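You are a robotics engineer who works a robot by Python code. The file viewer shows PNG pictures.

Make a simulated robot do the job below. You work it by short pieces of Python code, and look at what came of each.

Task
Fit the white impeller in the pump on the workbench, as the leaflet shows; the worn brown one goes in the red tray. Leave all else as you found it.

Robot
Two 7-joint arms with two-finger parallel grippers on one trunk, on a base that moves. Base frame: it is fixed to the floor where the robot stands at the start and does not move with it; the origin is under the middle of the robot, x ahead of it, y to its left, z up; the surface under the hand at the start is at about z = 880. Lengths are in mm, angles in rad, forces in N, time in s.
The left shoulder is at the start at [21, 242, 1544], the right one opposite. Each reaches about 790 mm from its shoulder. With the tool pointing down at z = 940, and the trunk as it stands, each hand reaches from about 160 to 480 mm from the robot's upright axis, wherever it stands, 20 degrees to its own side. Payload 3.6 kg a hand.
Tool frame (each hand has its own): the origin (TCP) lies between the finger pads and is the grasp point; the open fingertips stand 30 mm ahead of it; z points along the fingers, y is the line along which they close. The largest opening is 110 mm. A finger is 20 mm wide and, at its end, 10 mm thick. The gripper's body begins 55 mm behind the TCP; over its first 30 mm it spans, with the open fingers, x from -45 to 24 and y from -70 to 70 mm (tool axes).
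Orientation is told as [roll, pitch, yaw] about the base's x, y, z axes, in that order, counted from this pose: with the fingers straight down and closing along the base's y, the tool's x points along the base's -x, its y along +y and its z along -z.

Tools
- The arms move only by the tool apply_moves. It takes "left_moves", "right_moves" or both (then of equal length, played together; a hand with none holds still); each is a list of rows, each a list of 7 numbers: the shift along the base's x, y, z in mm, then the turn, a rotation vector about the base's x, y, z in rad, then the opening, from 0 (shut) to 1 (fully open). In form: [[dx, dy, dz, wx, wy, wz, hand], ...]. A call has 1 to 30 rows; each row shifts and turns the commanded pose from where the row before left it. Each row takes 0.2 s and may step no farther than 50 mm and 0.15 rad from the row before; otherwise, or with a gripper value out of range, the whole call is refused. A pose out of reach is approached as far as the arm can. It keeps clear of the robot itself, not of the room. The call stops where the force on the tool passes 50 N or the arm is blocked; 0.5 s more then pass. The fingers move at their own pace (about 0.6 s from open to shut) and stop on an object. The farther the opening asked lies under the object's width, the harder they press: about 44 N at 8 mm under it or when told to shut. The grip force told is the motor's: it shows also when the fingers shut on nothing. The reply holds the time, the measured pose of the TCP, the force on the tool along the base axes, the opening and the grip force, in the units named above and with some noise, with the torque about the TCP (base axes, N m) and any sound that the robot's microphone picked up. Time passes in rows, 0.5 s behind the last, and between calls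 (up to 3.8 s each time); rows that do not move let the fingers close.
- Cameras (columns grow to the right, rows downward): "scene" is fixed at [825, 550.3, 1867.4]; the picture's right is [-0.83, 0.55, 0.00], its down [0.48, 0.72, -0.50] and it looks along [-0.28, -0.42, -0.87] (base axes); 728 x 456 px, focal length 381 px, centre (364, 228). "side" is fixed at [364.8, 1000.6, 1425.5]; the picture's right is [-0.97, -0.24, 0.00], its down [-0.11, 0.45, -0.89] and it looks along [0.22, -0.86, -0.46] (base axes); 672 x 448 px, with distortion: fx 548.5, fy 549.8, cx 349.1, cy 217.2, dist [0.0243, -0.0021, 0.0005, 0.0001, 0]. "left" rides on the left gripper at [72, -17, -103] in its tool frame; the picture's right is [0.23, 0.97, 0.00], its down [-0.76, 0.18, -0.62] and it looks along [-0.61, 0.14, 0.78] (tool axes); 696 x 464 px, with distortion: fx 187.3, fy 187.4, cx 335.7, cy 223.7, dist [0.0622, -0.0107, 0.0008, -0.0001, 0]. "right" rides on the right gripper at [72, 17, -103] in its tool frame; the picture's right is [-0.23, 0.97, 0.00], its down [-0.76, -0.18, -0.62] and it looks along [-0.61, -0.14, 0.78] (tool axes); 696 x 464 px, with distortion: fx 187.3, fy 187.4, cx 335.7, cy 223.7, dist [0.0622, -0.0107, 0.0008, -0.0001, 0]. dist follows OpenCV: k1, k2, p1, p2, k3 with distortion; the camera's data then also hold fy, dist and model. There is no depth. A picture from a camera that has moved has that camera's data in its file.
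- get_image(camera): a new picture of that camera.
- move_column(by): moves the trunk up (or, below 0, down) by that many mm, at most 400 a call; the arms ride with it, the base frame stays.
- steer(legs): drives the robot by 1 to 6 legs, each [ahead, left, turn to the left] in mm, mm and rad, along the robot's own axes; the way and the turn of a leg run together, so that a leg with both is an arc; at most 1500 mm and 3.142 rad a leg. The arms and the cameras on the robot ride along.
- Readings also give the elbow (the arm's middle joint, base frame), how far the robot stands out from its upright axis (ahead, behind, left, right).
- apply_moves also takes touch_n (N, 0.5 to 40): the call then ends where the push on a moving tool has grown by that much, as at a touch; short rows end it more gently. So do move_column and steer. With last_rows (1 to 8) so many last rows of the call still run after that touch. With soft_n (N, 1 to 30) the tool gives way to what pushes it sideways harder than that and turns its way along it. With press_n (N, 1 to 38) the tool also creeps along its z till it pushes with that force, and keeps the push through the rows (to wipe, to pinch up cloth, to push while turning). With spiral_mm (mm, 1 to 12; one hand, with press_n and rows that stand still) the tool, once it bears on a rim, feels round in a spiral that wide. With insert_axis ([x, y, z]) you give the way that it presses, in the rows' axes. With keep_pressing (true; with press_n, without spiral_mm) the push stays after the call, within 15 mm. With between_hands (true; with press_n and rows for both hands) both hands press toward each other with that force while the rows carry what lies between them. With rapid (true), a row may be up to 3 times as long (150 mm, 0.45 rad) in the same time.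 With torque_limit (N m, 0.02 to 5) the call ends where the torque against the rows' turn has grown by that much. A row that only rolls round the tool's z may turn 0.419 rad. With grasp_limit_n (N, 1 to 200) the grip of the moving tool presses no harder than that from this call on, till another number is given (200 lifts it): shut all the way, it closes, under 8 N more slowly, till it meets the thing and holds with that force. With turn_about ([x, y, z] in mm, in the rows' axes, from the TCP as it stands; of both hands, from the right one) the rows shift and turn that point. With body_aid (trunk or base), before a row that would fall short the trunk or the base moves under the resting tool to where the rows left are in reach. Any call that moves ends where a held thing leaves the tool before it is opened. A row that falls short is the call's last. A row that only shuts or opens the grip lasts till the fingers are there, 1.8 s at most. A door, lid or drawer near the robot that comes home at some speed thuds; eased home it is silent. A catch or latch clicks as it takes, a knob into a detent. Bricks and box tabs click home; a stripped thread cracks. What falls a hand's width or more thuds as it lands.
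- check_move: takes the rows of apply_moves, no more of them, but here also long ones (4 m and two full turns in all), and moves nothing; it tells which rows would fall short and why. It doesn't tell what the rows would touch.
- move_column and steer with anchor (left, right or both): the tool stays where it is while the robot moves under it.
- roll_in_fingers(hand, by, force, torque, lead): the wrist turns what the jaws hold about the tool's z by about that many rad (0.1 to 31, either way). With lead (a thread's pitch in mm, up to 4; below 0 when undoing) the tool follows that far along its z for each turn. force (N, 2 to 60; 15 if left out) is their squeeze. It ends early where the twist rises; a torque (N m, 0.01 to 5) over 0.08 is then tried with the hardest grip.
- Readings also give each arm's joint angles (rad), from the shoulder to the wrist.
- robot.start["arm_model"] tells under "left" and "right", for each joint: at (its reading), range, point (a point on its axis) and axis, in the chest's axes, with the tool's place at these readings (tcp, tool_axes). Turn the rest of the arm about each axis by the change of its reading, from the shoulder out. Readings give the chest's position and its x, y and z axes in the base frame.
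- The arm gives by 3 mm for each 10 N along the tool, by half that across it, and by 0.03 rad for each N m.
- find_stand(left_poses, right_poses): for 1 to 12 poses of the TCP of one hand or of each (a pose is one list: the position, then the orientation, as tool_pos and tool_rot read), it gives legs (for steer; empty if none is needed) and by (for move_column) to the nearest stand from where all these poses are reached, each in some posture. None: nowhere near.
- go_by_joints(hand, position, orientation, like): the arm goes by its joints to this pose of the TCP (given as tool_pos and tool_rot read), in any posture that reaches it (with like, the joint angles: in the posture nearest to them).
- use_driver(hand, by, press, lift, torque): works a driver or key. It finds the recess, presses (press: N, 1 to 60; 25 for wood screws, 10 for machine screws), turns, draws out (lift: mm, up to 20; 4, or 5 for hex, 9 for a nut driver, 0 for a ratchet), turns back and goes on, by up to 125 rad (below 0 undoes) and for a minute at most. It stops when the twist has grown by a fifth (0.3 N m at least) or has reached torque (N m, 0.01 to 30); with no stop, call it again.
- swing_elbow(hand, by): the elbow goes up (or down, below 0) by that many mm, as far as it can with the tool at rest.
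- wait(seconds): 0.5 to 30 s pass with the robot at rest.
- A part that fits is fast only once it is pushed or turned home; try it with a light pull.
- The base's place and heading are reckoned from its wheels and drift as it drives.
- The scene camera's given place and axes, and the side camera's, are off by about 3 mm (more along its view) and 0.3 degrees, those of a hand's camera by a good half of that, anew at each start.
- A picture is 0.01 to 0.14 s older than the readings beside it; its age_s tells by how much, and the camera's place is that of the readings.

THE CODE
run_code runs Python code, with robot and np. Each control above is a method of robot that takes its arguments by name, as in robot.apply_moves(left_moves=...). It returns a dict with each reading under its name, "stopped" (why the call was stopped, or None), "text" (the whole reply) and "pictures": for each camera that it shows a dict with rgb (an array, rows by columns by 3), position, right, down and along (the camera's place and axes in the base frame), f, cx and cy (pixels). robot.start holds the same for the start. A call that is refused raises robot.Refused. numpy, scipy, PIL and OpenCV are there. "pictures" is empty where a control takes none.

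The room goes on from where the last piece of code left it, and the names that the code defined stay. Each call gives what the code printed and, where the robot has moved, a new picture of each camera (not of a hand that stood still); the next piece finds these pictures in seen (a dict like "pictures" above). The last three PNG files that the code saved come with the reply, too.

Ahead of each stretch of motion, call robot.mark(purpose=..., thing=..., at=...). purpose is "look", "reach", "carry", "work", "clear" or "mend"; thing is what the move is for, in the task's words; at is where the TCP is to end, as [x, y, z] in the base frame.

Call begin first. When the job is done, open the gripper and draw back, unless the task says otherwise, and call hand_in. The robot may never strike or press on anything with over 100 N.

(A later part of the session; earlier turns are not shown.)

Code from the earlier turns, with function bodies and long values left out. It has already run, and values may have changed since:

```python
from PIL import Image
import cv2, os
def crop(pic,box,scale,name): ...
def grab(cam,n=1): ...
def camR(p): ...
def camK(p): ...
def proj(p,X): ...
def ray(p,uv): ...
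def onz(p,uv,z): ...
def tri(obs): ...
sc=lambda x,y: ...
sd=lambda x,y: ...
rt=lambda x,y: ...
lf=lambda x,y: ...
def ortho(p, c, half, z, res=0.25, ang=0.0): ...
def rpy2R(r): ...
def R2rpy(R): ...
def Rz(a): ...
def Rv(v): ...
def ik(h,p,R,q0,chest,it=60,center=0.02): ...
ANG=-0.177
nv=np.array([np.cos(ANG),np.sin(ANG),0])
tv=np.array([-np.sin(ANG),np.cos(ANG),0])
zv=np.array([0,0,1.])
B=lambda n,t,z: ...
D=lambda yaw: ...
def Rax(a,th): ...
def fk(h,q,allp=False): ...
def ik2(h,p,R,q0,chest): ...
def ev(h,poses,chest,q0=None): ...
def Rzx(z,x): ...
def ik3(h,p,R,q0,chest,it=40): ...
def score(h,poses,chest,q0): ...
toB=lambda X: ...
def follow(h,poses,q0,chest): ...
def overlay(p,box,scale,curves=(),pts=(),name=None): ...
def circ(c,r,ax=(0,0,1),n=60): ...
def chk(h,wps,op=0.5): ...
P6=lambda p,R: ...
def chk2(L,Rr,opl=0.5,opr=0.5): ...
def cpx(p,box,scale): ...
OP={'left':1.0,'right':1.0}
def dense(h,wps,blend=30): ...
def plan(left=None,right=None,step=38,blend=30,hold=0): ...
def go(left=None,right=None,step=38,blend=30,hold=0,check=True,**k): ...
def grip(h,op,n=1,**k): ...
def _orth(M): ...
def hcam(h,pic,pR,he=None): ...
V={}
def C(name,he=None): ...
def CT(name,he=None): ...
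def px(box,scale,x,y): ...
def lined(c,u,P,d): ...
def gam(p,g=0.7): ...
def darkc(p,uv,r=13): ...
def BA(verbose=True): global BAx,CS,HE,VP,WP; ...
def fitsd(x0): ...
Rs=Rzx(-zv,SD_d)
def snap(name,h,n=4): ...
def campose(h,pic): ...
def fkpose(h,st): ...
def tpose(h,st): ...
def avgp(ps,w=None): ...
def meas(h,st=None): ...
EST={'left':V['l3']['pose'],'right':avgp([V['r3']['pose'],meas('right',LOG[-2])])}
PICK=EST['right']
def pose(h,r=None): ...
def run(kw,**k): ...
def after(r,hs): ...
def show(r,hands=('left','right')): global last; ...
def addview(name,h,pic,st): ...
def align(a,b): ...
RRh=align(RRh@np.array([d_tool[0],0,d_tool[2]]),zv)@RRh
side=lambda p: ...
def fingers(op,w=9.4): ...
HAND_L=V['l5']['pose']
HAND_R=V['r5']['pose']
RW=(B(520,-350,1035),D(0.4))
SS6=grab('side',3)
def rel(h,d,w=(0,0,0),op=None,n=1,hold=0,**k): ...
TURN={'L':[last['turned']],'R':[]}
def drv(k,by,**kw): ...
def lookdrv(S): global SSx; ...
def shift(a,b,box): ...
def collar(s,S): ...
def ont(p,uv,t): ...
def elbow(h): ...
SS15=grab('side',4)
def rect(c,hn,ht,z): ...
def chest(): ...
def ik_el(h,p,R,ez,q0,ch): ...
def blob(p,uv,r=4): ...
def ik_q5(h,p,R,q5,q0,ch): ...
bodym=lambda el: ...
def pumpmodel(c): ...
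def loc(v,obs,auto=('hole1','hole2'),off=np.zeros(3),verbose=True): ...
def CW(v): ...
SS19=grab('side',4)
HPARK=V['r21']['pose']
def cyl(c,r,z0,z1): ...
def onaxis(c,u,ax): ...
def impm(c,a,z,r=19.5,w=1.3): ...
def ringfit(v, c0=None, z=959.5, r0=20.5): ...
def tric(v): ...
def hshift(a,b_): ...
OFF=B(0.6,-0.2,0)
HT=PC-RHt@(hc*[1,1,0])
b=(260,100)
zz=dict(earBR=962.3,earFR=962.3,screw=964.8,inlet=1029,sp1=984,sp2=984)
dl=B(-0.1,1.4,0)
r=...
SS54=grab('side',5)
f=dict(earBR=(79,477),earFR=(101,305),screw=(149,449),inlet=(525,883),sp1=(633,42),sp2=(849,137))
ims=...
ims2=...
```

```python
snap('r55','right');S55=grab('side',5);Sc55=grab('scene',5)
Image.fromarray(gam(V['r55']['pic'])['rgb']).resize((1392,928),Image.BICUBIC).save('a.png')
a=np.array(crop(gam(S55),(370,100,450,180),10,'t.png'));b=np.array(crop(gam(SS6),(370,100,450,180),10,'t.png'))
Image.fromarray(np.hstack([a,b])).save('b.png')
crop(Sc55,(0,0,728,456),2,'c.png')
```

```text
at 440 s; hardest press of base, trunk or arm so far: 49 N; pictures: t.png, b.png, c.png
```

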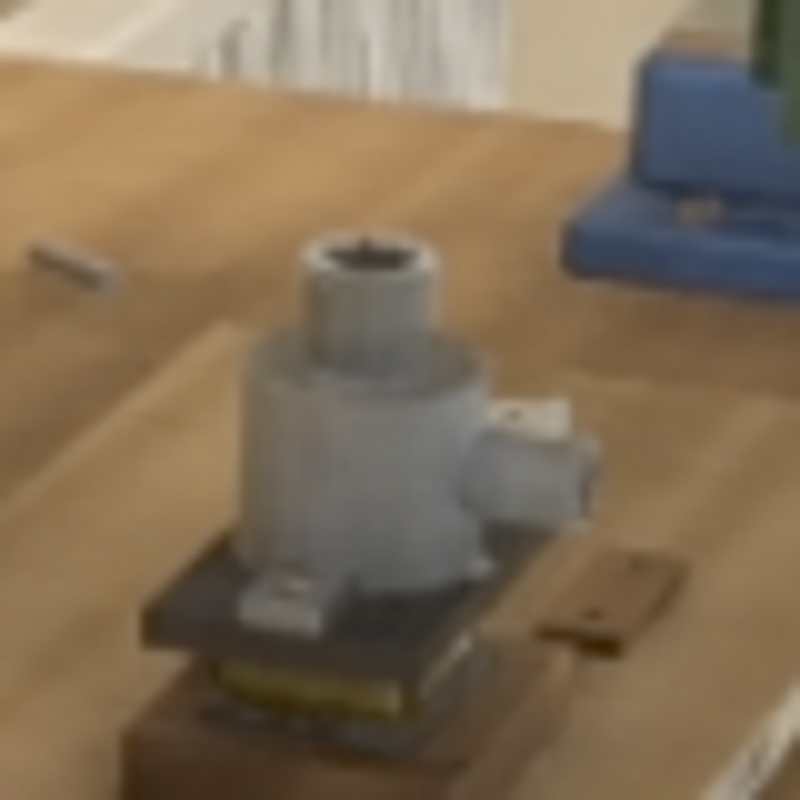

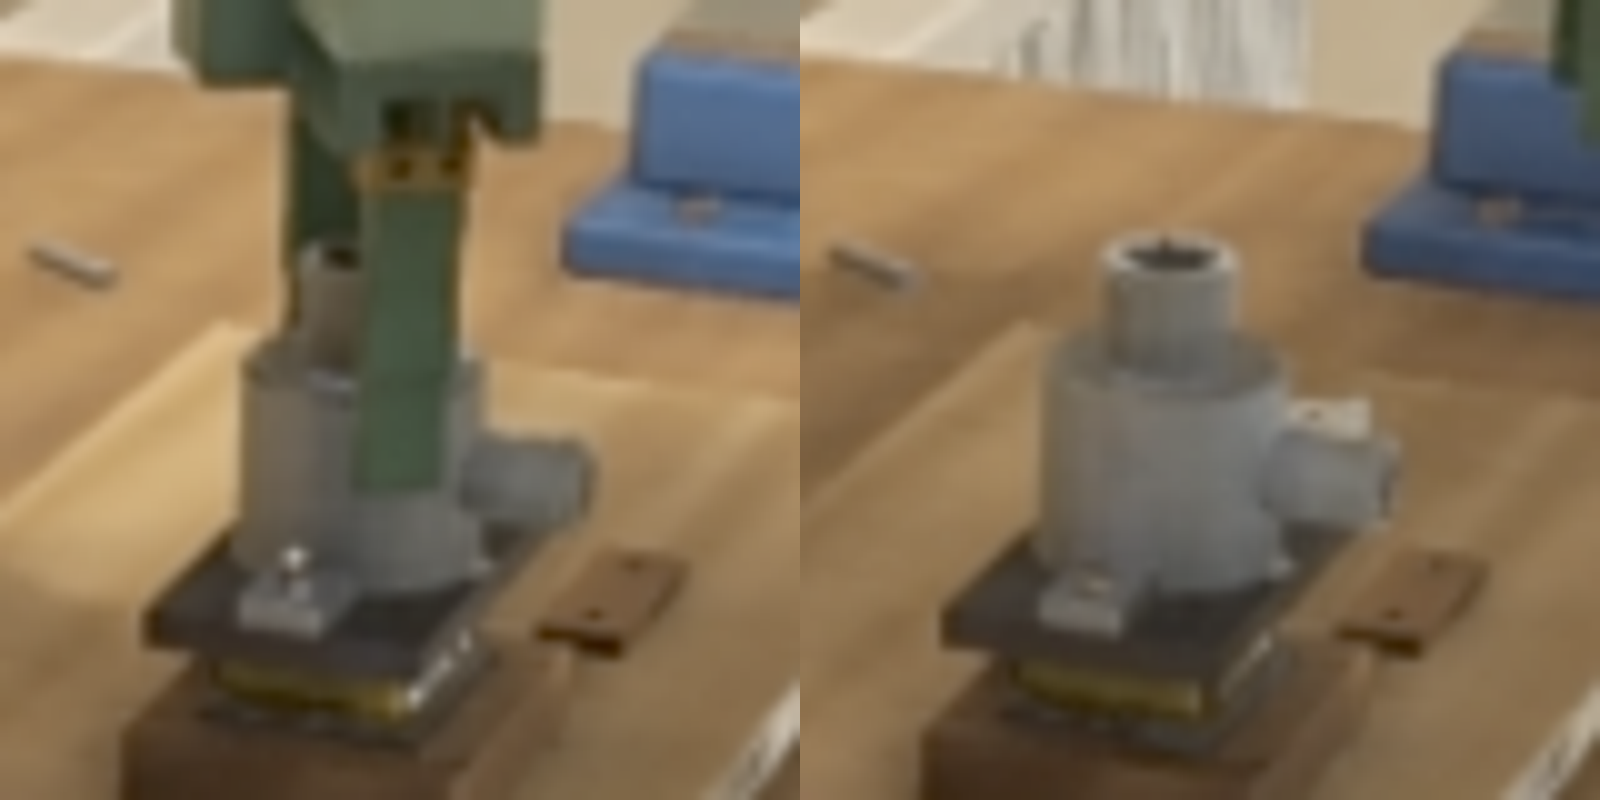

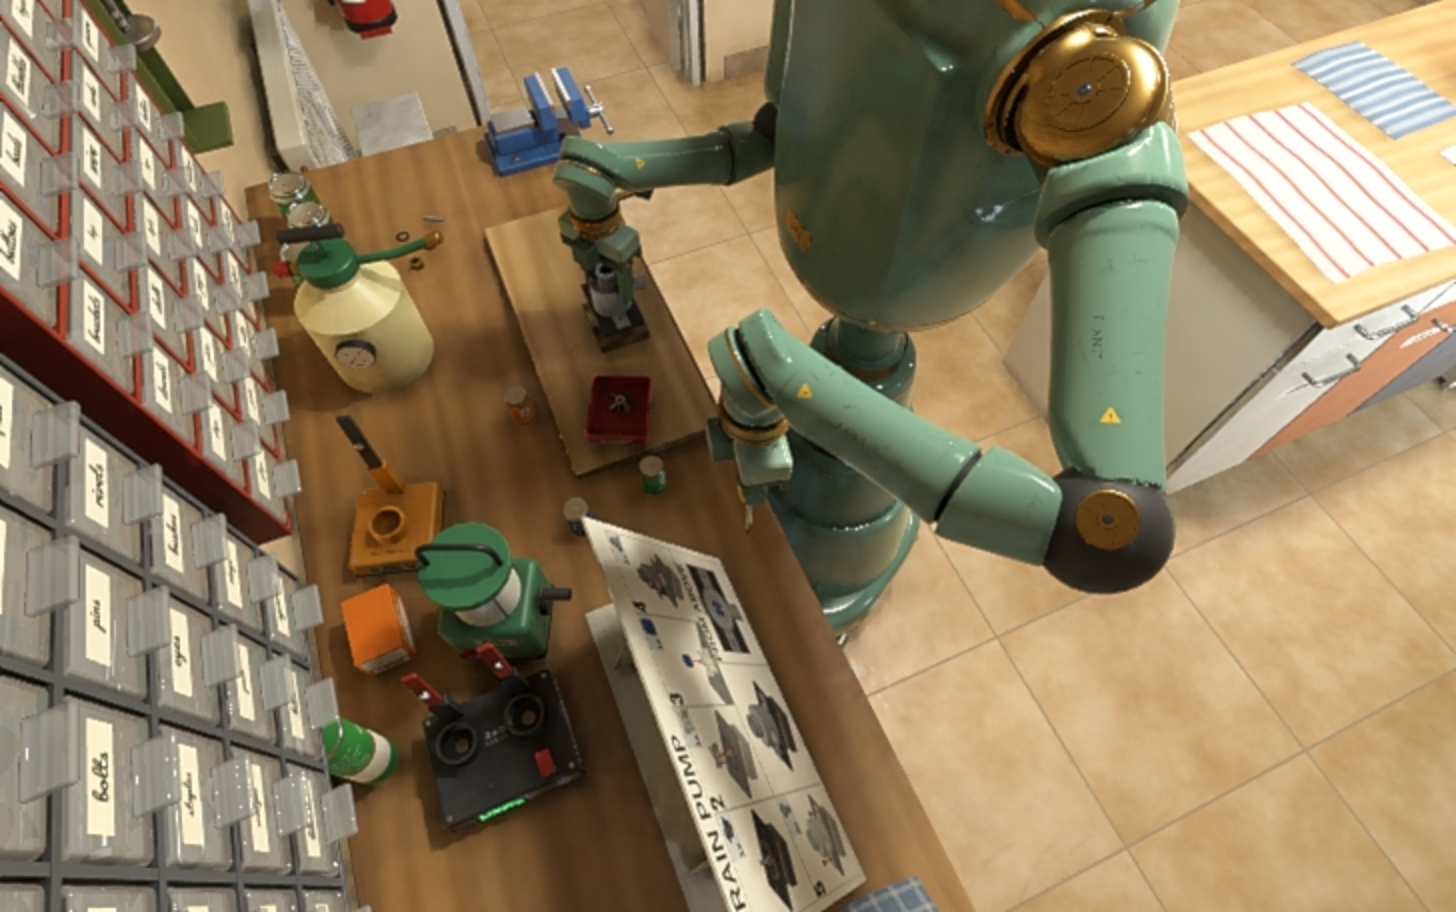

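```python
crop(gam(V['r55']['pic']),(230,70,470,250),6,'a.png')
print([k for k in V])
```

```text
['l0', 'r0', 'l1', 'r1', 'l2', 'r2', 'r3', 'l3', 'r4', 'l4', 'r5', 'l5', 'r6', 'l6', 'l7', 'l8', 'lx', 'l9', 'l10', 'l11', 'l12', 'l13', 'l14', 'r15', 'r16', 'r17', 'r18', 'r19', 'r20', 'r21', 'r22', 'r23', 'r24', 'r25', 'r26', 'r27', 'r28', 'r29', 'r30', 'r31', 'r32', 'r33', 'r34', 'r35', 'r36', 'r37', 'r38', 'r39', 'r40', 'r41', 'r42', 'r43', 'r44', 'r45', 'r46', 'r47', 'r48', 'r49', 'r50', 'r51', 'r52', 'r53', 'r54', 'r55']
at 440 s; hardest press of base, trunk or arm so far: 49 N; pictures: a.png
```

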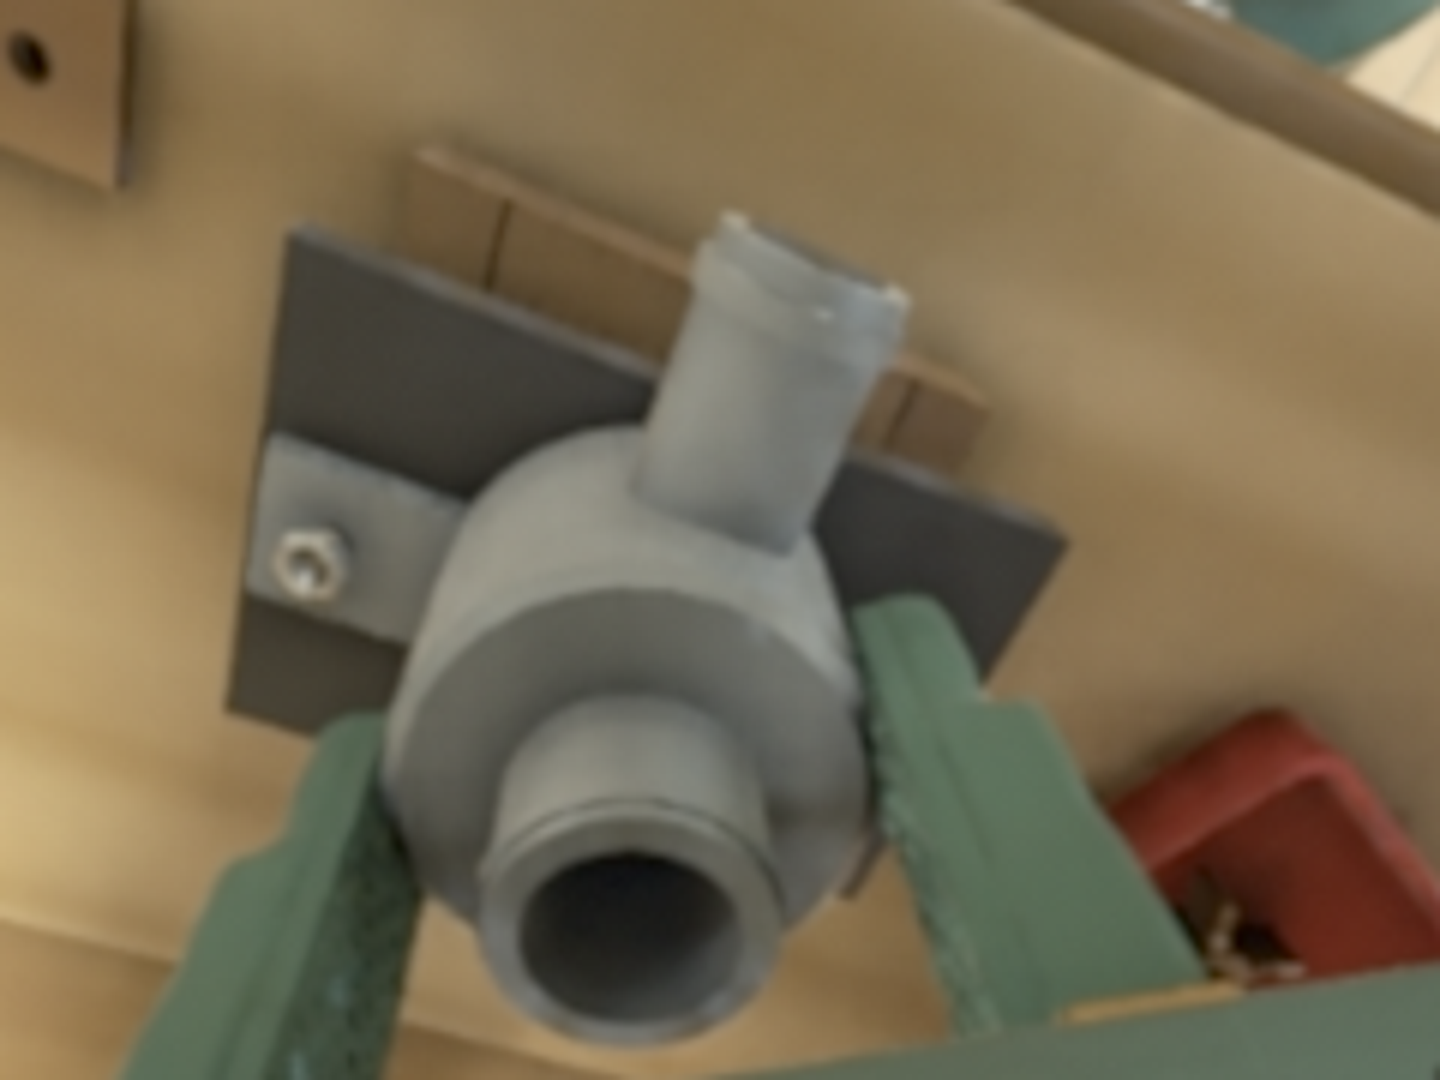

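```python
p=EST['right'][0];d=-1.0*tv+0.2*nv
robot.mark(purpose='carry',thing='pump housing',at=[float(x) for x in p+d])
r=run({'right_moves':[[0,0,2.6,0,0,0,0.0],[float(d[0]/2),float(d[1]/2),0,0,0,0,0.0],[float(d[0]/2),float(d[1]/2),0,0,0,0,0.0]]})
snap('r56','right');S56=grab('side',5)
a=np.array(crop(gam(V['r55']['pic']),(255,130,315,200),12,'t.png'));b=np.array(crop(gam(V['r56']['pic']),(255,130,315,200),12,'t.png'))
Image.fromarray(np.hstack([a,b])).save('a.png')
a=np.array(crop(gam(S55),(385,140,425,175),13,'t.png'));b=np.array(crop(gam(S56),(385,140,425,175),13,'t.png'));c=np.array(crop(gam(SS6),(385,140,425,175),13,'t.png'))
Image.fromarray(np.hstack([a,b,c])).save('b.png')
A,Bq=V['r55']['pic'],V['r56']['pic']
for nm,bx in dict(plateFR=(272,100,300,125),plateFL=(390,148,415,175),screw=(274,156,290,172),spout=(342,100,385,130),inlet=(310,200,365,245)).items():
    print(nm,shift(A,Bq,bx).round(2))
print('side screw',shift(S55,S56,(395,152,404,161)).round(2))
```

```text
t 441.1 stopped: None chest z 1475.8
  right est [ 562.4 -120.8 1016.4] read [ 563.  -119.7 1014. ] fk [ 561.3 -120.5 1014.7] rot [-0.004, 0.001, 0.409] 
     F [0.0, -0.8, 3.5] T [0.03, -0.01, 0.0] open 57.0 grip 43.8 q [ 0.02 -0.07 -0.06  1.79  2.24  2.27  1.78]
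   ["right joints allow a turn about the tool's z of: [0.0, -5.411]", 'hardest press of base, trunk or arm so far: 49 N', 'stops so far: 1']
plateFR [-0.  0.]
plateFL [-0.04  0.13]
screw [ 0.01 -0.03]
spout [ 0.   -0.01]
inlet [-0.   -0.01]
side screw [0.   0.01]
at 441 s; hardest press of base, trunk or arm so far: 49 N; pictures: scene, side, a.png, t.png, b.png
```

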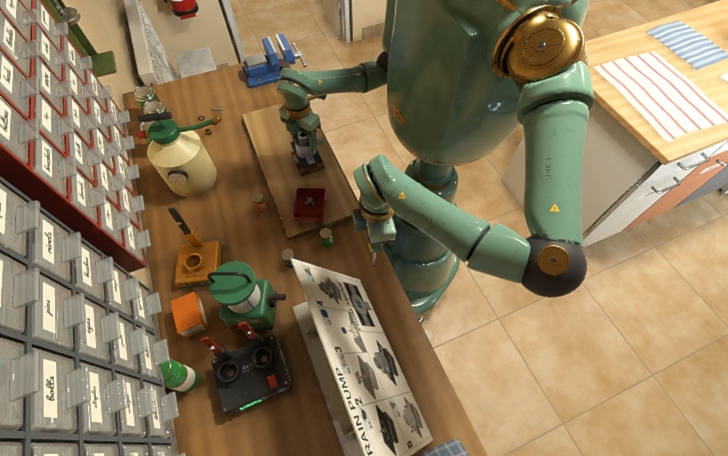

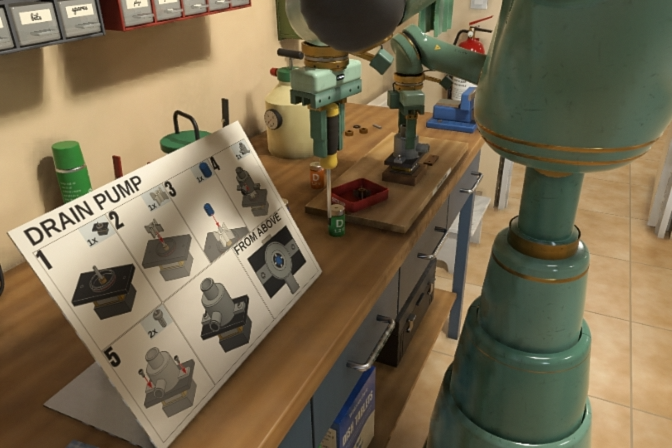

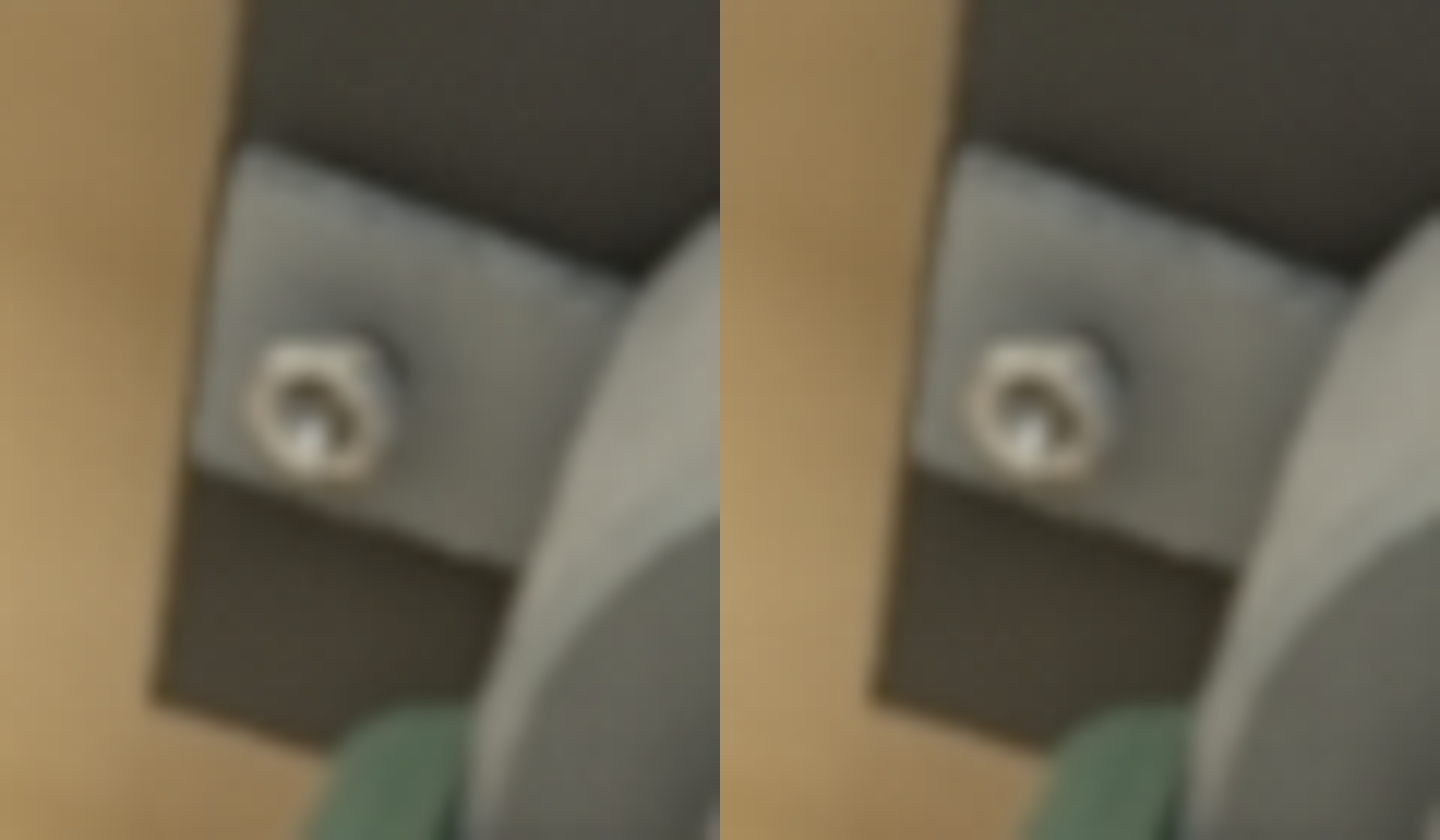

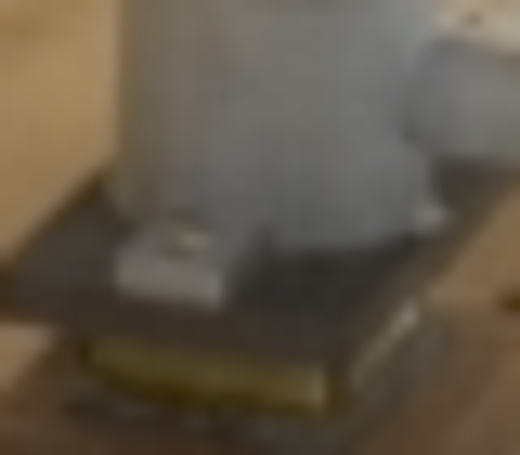

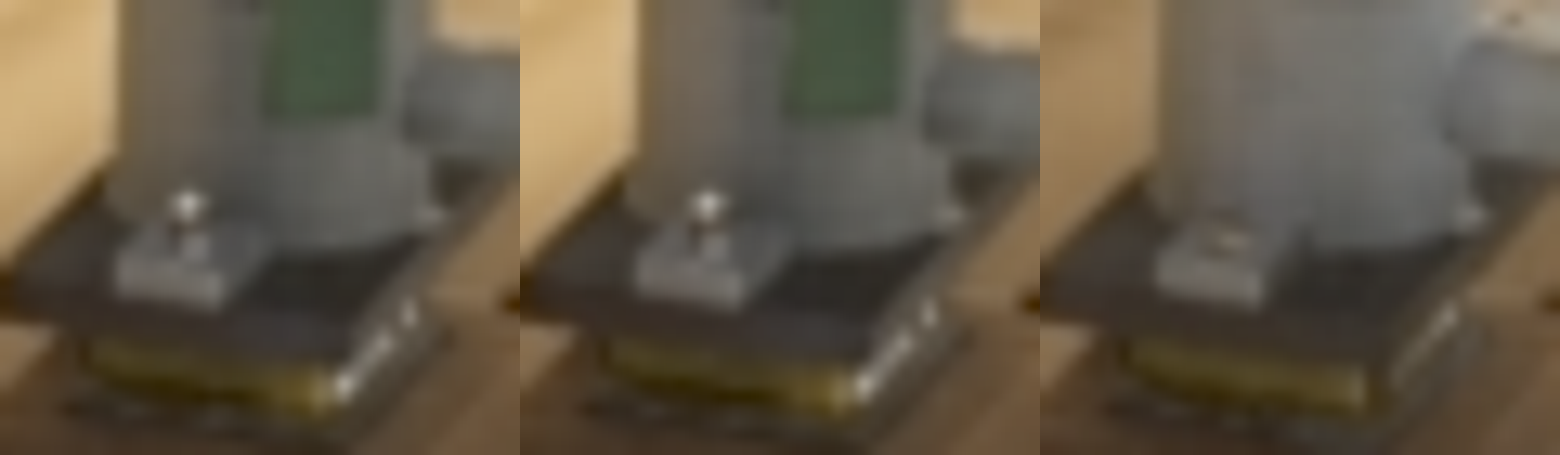

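```python
d=-0.9*tv+0.1*nv
r=run({'right_moves':[[float(d[0]/2),float(d[1]/2),0.6,0,0,0,0.0],[float(d[0]/2),float(d[1]/2),0,0,0,0,0.0],[0,0,0,0,0,0,0.0],[0,0,0,0,0,0,0.0]]})
snap('r57','right');S57=grab('side',5)
a=np.array(crop(gam(V['r55']['pic']),(255,130,315,200),12,'a.png'));b=np.array(crop(gam(V['r57']['pic']),(255,130,315,200),12,'a.png'))
Image.fromarray(np.hstack([a,b])).save('a.png')
a=np.array(crop(gam(S55),(385,140,425,175),13,'b.png'));b=np.array(crop(gam(S57),(385,140,425,175),13,'b.png'));c=np.array(crop(gam(SS6),(385,140,425,175),13,'b.png'))
Image.fromarray(np.hstack([a,b,c])).save('b.png')
BXS=dict(hole=(225,70,255,105),plateFR=(272,100,300,125),plateFL=(390,148,415,175),screw=(274,156,290,172),spout=(342,100,385,130),inlet=(310,200,365,245))
A,Bq=V['r55']['pic'],V['r57']['pic']
for nm,bx in BXS.items():
    print(nm,shift(A,Bq,bx).round(2))
print('side screw',shift(S55,S57,(395,152,404,161)).round(2))
for k in V:
    if k[0]=='r' and np.linalg.norm(V[k]['pose'][0]-V['r55']['pose'][0])<6:print(k,toB(V[k]['pose'][0]).round(1),R2rpy(V[k]['pose'][1]).round(3))
```

```text
t 442.0 stopped: None chest z 1475.8
  right est [ 562.2 -121.7 1016.5] read [ 560.8 -121.8 1014.2] fk [ 561.2 -121.5 1014.7] rot [-0.004, 0.001, 0.409] 
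     F [0.6, 0.7, 3.1] T [0.01, -0.02, -0.01] open 57.0 grip 43.3 q [ 0.02 -0.07 -0.06  1.79  2.25  2.27  1.78]
   ["right joints allow a turn about the tool's z of: [0.0, -5.411]", 'hardest press of base, trunk or arm so far: 49 N', 'stops so far: 1']
hole [0.76 0.69]
plateFR [0.89 0.95]
plateFL [0.34 0.77]
screw [1.01 0.84]
spout [-0.01  0.01]
inlet [ 0.02 -0.  ]
side screw [0.07 0.01]
r18 [ 560.4 -121.6 1015.6] [-0.002 -0.002  0.425]
r19 [ 560.5 -121.  1015.7] [-0.002 -0.002  0.425]
r24 [ 560.3 -121.4 1015.2] [-0.004  0.001  0.422]
r25 [ 560.1 -121.7 1015. ] [-0.004  0.002  0.422]
r43 [ 560.5 -122.8 1015.3] [-0.003  0.001  0.42 ]
r44 [ 560.1 -122.6 1014.2] [-0.005 -0.004  0.42 ]
r45 [ 560.9 -123.5 1017.4] [-0.003  0.     0.42 ]
r47 [ 560.3 -123.2 1014.4] [-0.005  0.     0.418]
r48 [ 560.8 -122.8 1016.6] [-0.003  0.002  0.419]
r49 [ 560.1 -122.  1014.4] [-0.002  0.001  0.421]
r54 [ 562.1 -120.1 1014.7] [-0.004  0.001  0.41 ]
r55 [ 562.1 -120.1 1014.7] [-0.004  0.001  0.41 ]
r56 [ 562.1 -120.7 1016.2] [-0.004  0.001  0.41 ]
r57 [ 562.  -121.7 1016. ] [-0.004  0.001  0.41 ]
at 442 s; hardest press of base, trunk or arm so far: 49 N; pictures: scene, side, a.png, b.png
```

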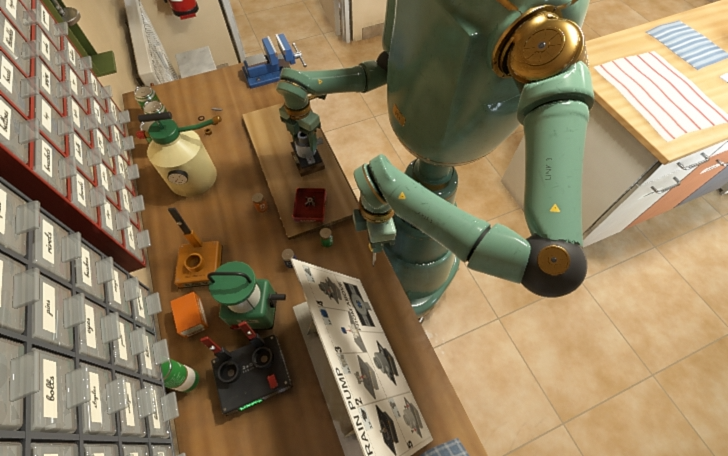

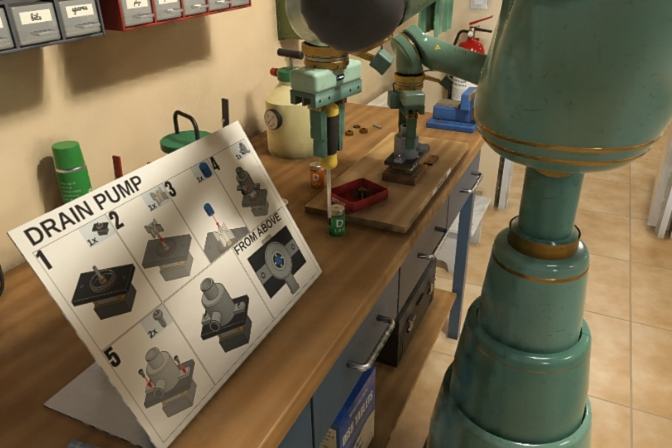

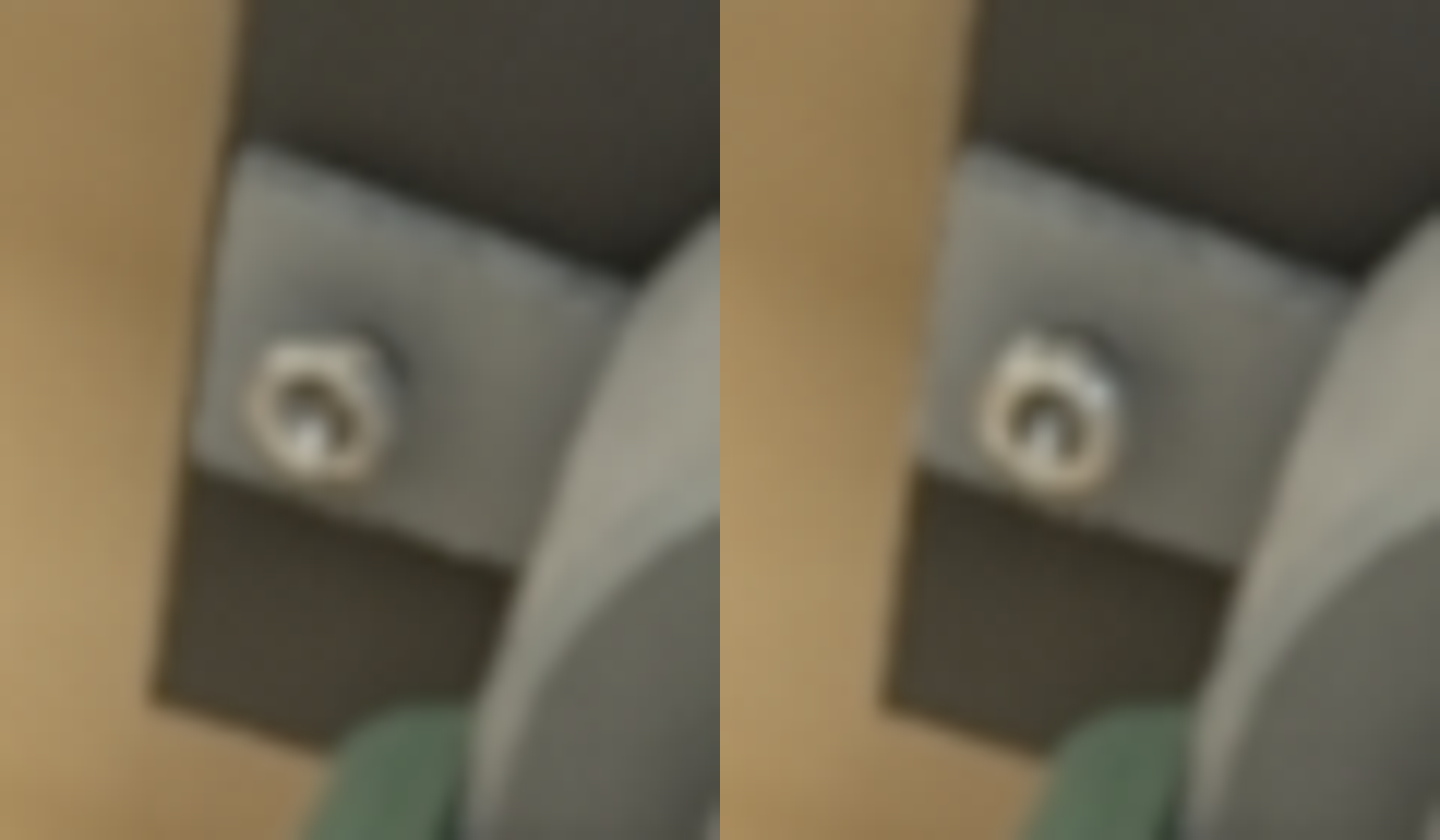

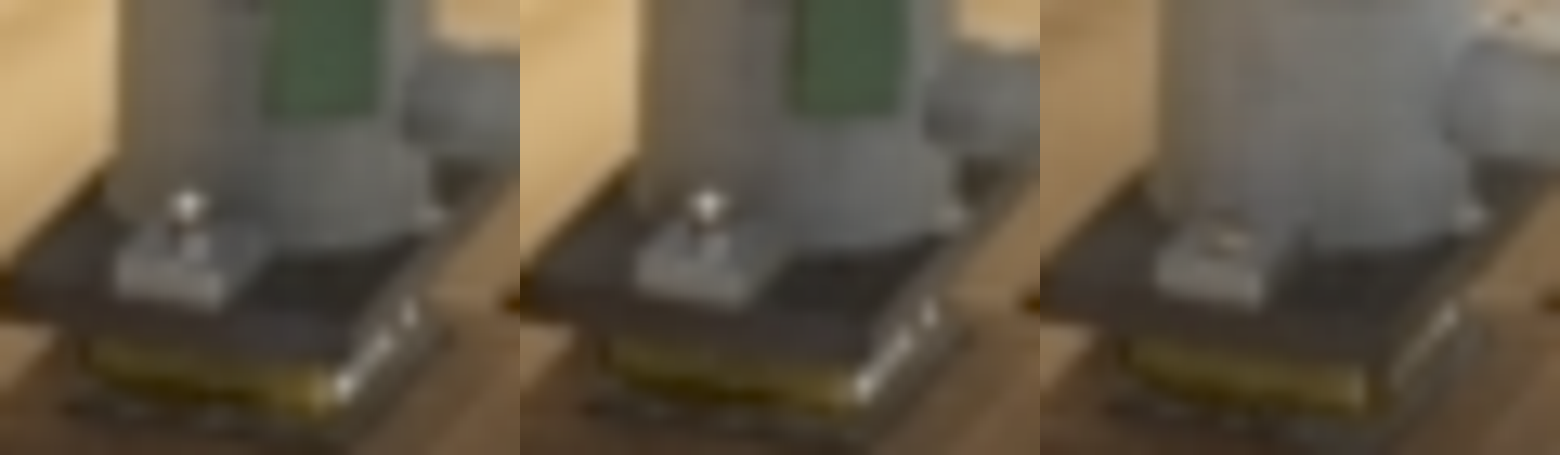

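```python
print('leg',toB(onz(side(S57),(455,338),0)))
print('HAND_L',toB(HAND_L[0]) if isinstance(HAND_L,tuple) else HAND_L)
print('HAND_R',HAND_R,'PICK',PICK,'RW',RW)
print(HAND_L, R2rpy(RRh),R2rpy(Rs))
am=robot.start['arm_model'];print(am['left'])
print(TURN)
a=np.array(crop(gam(V['r19']['pic']),(255,130,315,200),12,'a.png'));b=np.array(crop(gam(V['r57']['pic']),(255,130,315,200),12,'a.png'))
Image.fromarray(np.hstack([a,b])).save('a.png')
crop(gam(S57),(336,150,672,448),4,'b.png')
for k in V:
    if k[0]=='l':print(k,toB(V[k]['pose'][0]).round(1),R2rpy(V[k]['pose'][1]).round(3),list(V[k].keys()))
```

```text
leg [ 505.59  -679.329    0.   ]
HAND_L [ 655.699  -62.627 1152.719]
HAND_R (array([ 614.253, -181.776, 1108.852]), array([[ 0.05 ,  0.173,  0.984],
       [ 0.014, -0.985,  0.173],
       [ 0.999,  0.005, -0.052]])) PICK (array([ 617.248, -297.467,  935.395]), array([[-0.115, -0.993, -0.001],
       [-0.993,  0.115, -0.001],
       [ 0.002,  0.001, -1.   ]])) RW (array([ 450.249, -436.092, 1035.   ]), array([[-0.975, -0.221,  0.   ],
       [-0.221,  0.975,  0.   ],
       [ 0.   ,  0.   , -1.   ]]))
(array([ 634.427, -177.102, 1152.719]), array([[-0.17 ,  0.985,  0.012],
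       [ 0.985,  0.171, -0.022],
       [-0.024,  0.008, -1.   ]])) [-0.     1.52  -2.969] [0.   0.   1.46]
{'at': [0.38589, -0.1302, -0.49951, 1.40429, 0.89186, -2.26264, 1.34338], 'range': [[-1.15192, 2.96706], [-0.40143, 2.56563], [-2.56563, 2.56563], [0.03491, 2.51327], [-2.86234, 2.86234], [-2.86234, 2.86234], [-3.00197, 3.00197]], 'point': [[19.5, 173.9, 0.2], [19.5, 241.9, 0.2], [54.4, 229.7, -85.7], [159.1, 187.5, -275.0], [243.5, 140.9, -282.0], [408.1, 45.0, -236.8], [408.3, 45.0, -291.8]], 'axis': [[0.0, -1.0, 0.0001], [0.9263, 0.0, 0.3768], [-0.3736, 0.1299, 0.9185], [-0.4866, -0.8704, -0.0748], [-0.8407, 0.4899, -0.2307], [-0.8451, -0.195, 0.4977], [-0.003, 0.0001, 1.0]], 'slides': [False, False, False, False, False, False, False], 'tcp': [408.7, 45.0, -426.8], 'tool_axes': [[-1.0, 0.0001, -0.003], [0.0001, 1.0, -0.0001], [0.003, -0.0001, -1.0]]}
{'L': [-2.985, -15.882, -15.673], 'R': [-8.762, -15.987, -8.954]}
l0 [ 395.7  115.9 1116.6] [-0.001 -0.    -0.   ] ['h', 'pic', 'pose', 'open', 'st', 'tpose', 'cpose']
l1 [ 629.     6.1 1116.1] [-0.     0.    -0.174] ['h', 'pic', 'pose', 'open', 'st', 'tpose', 'cpose']
l2 [ 629.     6.1 1115.7] [ 0.     0.    -0.173] ['h', 'pic', 'pose', 'open', 'st', 'tpose', 'cpose']
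l3 [ 629.     6.  1115.8] [-0.     0.    -0.174] ['h', 'pic', 'pose', 'open', 'st', 'tpose', 'cpose']
l4 [ 655.6  -62.8 1258.7] [-0.     0.004 -1.399] ['h', 'pic', 'pose', 'open', 'st']
l5 [ 655.7  -62.6 1152.7] [ 0.008 -0.024 -1.399] ['h', 'pic', 'pose', 'open', 'st']
l6 [ 656.   -62.7 1152.7] [ 0.008 -0.025 -1.399] ['h', 'pic', 'pose', 'open', 'st']
l7 [ 561.   -78.6 1132.2] [-0.    -0.001 -1.175] ['h', 'pic', 'pose', 'open', 'st']
l8 [ 561.2  -76.9 1125.8] [ 0.001 -0.003  0.297] ['h', 'pic', 'pose', 'open', 'st']
lx [ 561.6  -76.8 1125.1] [ 0.006  0.003 -0.587] ['h', 'pic', 'pose', 'open', 'st']
l9 [ 560.4  -76.5 1128.2] [-0.002  0.001  0.019] ['h', 'pic', 'pose', 'open', 'st']
l10 [ 561.6  -76.8 1125.1] [ 0.006  0.003 -0.587] ['h', 'pic', 'pose', 'open', 'st']
l11 [ 561.6 -164.8 1129.3] [-0.002  0.002 -0.68 ] ['h', 'pic', 'pose', 'open', 'st']
l12 [ 564.6 -164.  1127.6] [0.    0.01  0.112] ['h', 'pic', 'pose', 'open', 'st']
l13 [ 563.3 -164.1 1123.3] [-0.01   0.004 -0.702] ['h', 'pic', 'pose', 'open', 'st']
l14 [ 562.8 -164.1 1128.3] [-0.002  0.007  0.267] ['h', 'pic', 'pose', 'open', 'st']
at 442 s; hardest press of base, trunk or arm so far: 49 N; pictures: a.png, b.png
```

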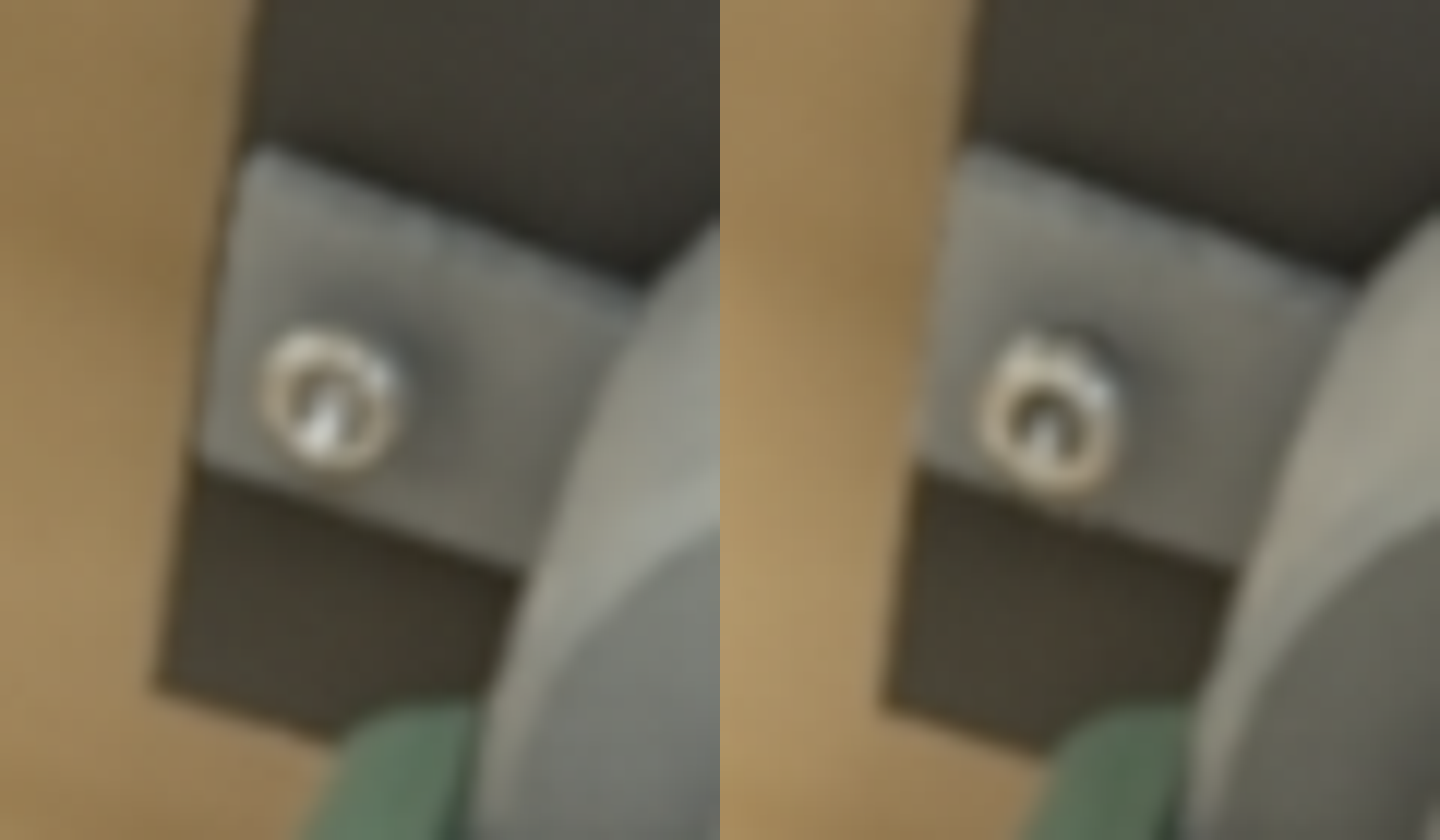

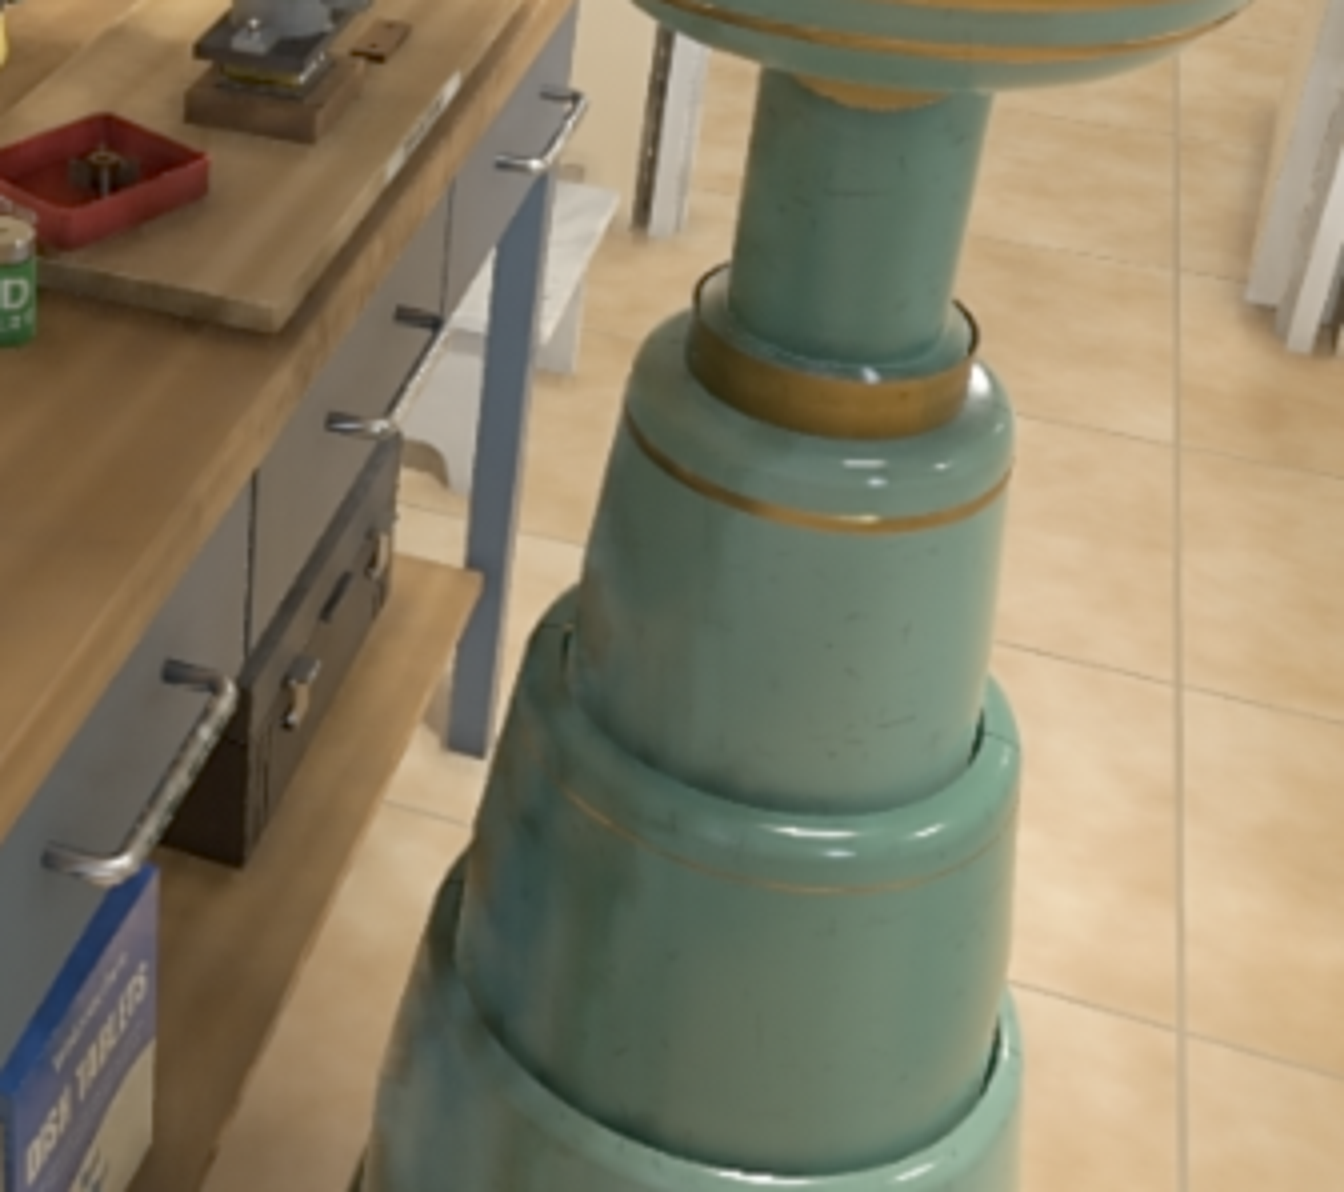

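```python
for s in (214,240,270):
  for dz in (0,40):
    o=s*tv-dz*zv
    print('shift',s,'trunk',dz)
    pr,Rr_=EST['right']
    chk('right',[(pr+70*zv,Rr_),(HAND_R[0]+o-70*RRh[:,2]-60*tv,RRh),(HAND_R[0]+o-60*tv,RRh),(PICK[0]+o+135*zv,Rs),(PICK[0]+o,Rs)])
    chk('left',[(B(561.5,-77,1135)+o,D(-0.9)),(B(561.5,-77,1122)+o,D(0.6)),(B(561.5,-165,1135)+o,D(-0.9)),(B(561.5,-165,1122)+o,D(0.6)),(HAND_L[0]+o-60*tv,HAND_L[1])],op=0)
```

```text
shift 214 trunk 0
right every row is in reach
left every row is in reach
shift 214 trunk 40
right every row is in reach
left every row is in reach
shift 240 trunk 0
right every row is in reach
left every row is in reach
shift 240 trunk 40
right right hand would fall short: row 5 (row 5: joint 5 at its end (1 is at the shoulder); short by 23.0 mm and 0.0 rad; the last pose is in reach with the trunk moved by -100.0 mm; with body_aid the robot looks for a place from which the rows are in reach)
left every row is in reach
shift 270 trunk 0
right right hand would fall short: row 5 (row 5: the arm would meet the robot's body; short by 23.0 mm and 0.0 rad; another posture of the arm reaches the last pose; with body_aid the robot looks for a place from which the rows are in reach)
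left every row is in reach
shift 270 trunk 40
right right hand would fall short: row 5 (row 5: the arm would meet the robot's body; short by 66.0 mm and 0.0 rad; the last pose is in reach with the trunk moved by -100.0 mm; with body_aid the robot looks for a place from which the rows are in reach)
left every row is in reach
at 442 s; hardest press of base, trunk or arm so far: 49 N; pictures: scene, side
```

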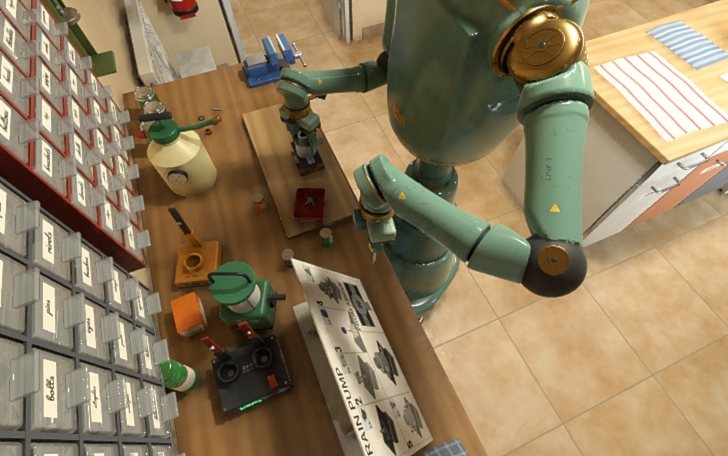

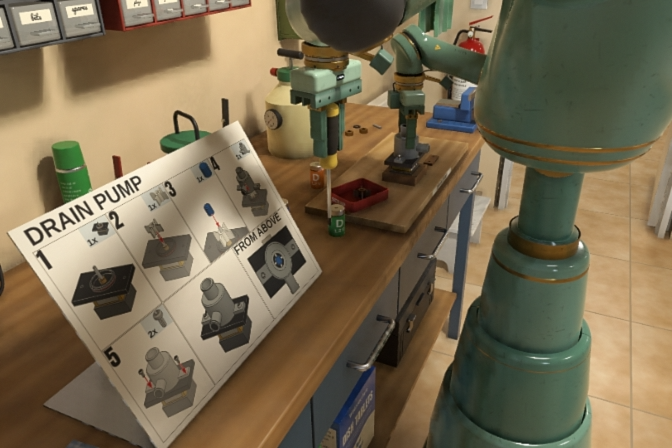

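```python
pr,Rr_=EST['right']
RW2=(B(550,-150,1092),D(0.8))
robot.mark(purpose='clear',thing='pump housing',at=[float(x) for x in RW2[0]])
grip('right',0.70)
EST['right']=meas('right');pr,Rr_=EST['right']
go(right=[(pr+62*zv,Rr_),RW2],blend=14,step=30)
snap('r58','right');S58=grab('side',5)
crop(gam(V['r58']['pic']),(260,60,460,210),7,'a.png')
a=np.array(crop(gam(S57),(385,115,435,175),10,'b.png'));b=np.array(crop(gam(S58),(385,115,435,175),10,'b.png'));c=np.array(crop(gam(SS6),(385,115,435,175),10,'b.png'))
Image.fromarray(np.hstack([a,b,c])).save('b.png')
print(shift(SS6,S58,(398,120,418,136)),shift(SS6,S58,(392,158,406,166)))
```

```text
t 443.0 stopped: None chest z 1475.7
  right est [ 562.1 -121.7 1015.9] read [ 562.3 -122.4 1013.6] fk [ 561.  -121.5 1014. ] rot [-0.002, 0.001, 0.409] 
     F [-0.1, 0.4, 0.1] T [0.01, 0.01, -0.01] open 77.0 grip 0.0 q [ 0.02 -0.07 -0.06  1.79  2.25  2.27  1.78]
   ["right joints allow a turn about the tool's z of: [0.0, -5.411]", 'hardest press of base, trunk or arm so far: 49 N', 'stops so far: 1']
t 445.0 stopped: None chest z 1475.2
  right est [ 550.5 -150.3 1091.3] read [ 551.3 -150.8 1090.1] fk [ 550.7 -150.4 1091. ] rot [-0.002, 0.004, 0.624] 
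     F [0.7, -0.5, -0.2] T [-0.04, 0.02, 0.0] open 77.0 grip 0.1 q [ 0.09  0.26 -0.22  2.04  2.21  2.8   1.45]
   ["right joints allow a turn about the tool's z of: [1.571, -5.061]", 'hardest press of base, trunk or arm so far: 49 N', 'stops so far: 1']
[0.023 0.   ] [ 0.06  -0.056]
at 445 s; hardest press of base, trunk or arm so far: 49 N; pictures: scene, right, side, a.png, b.png
```

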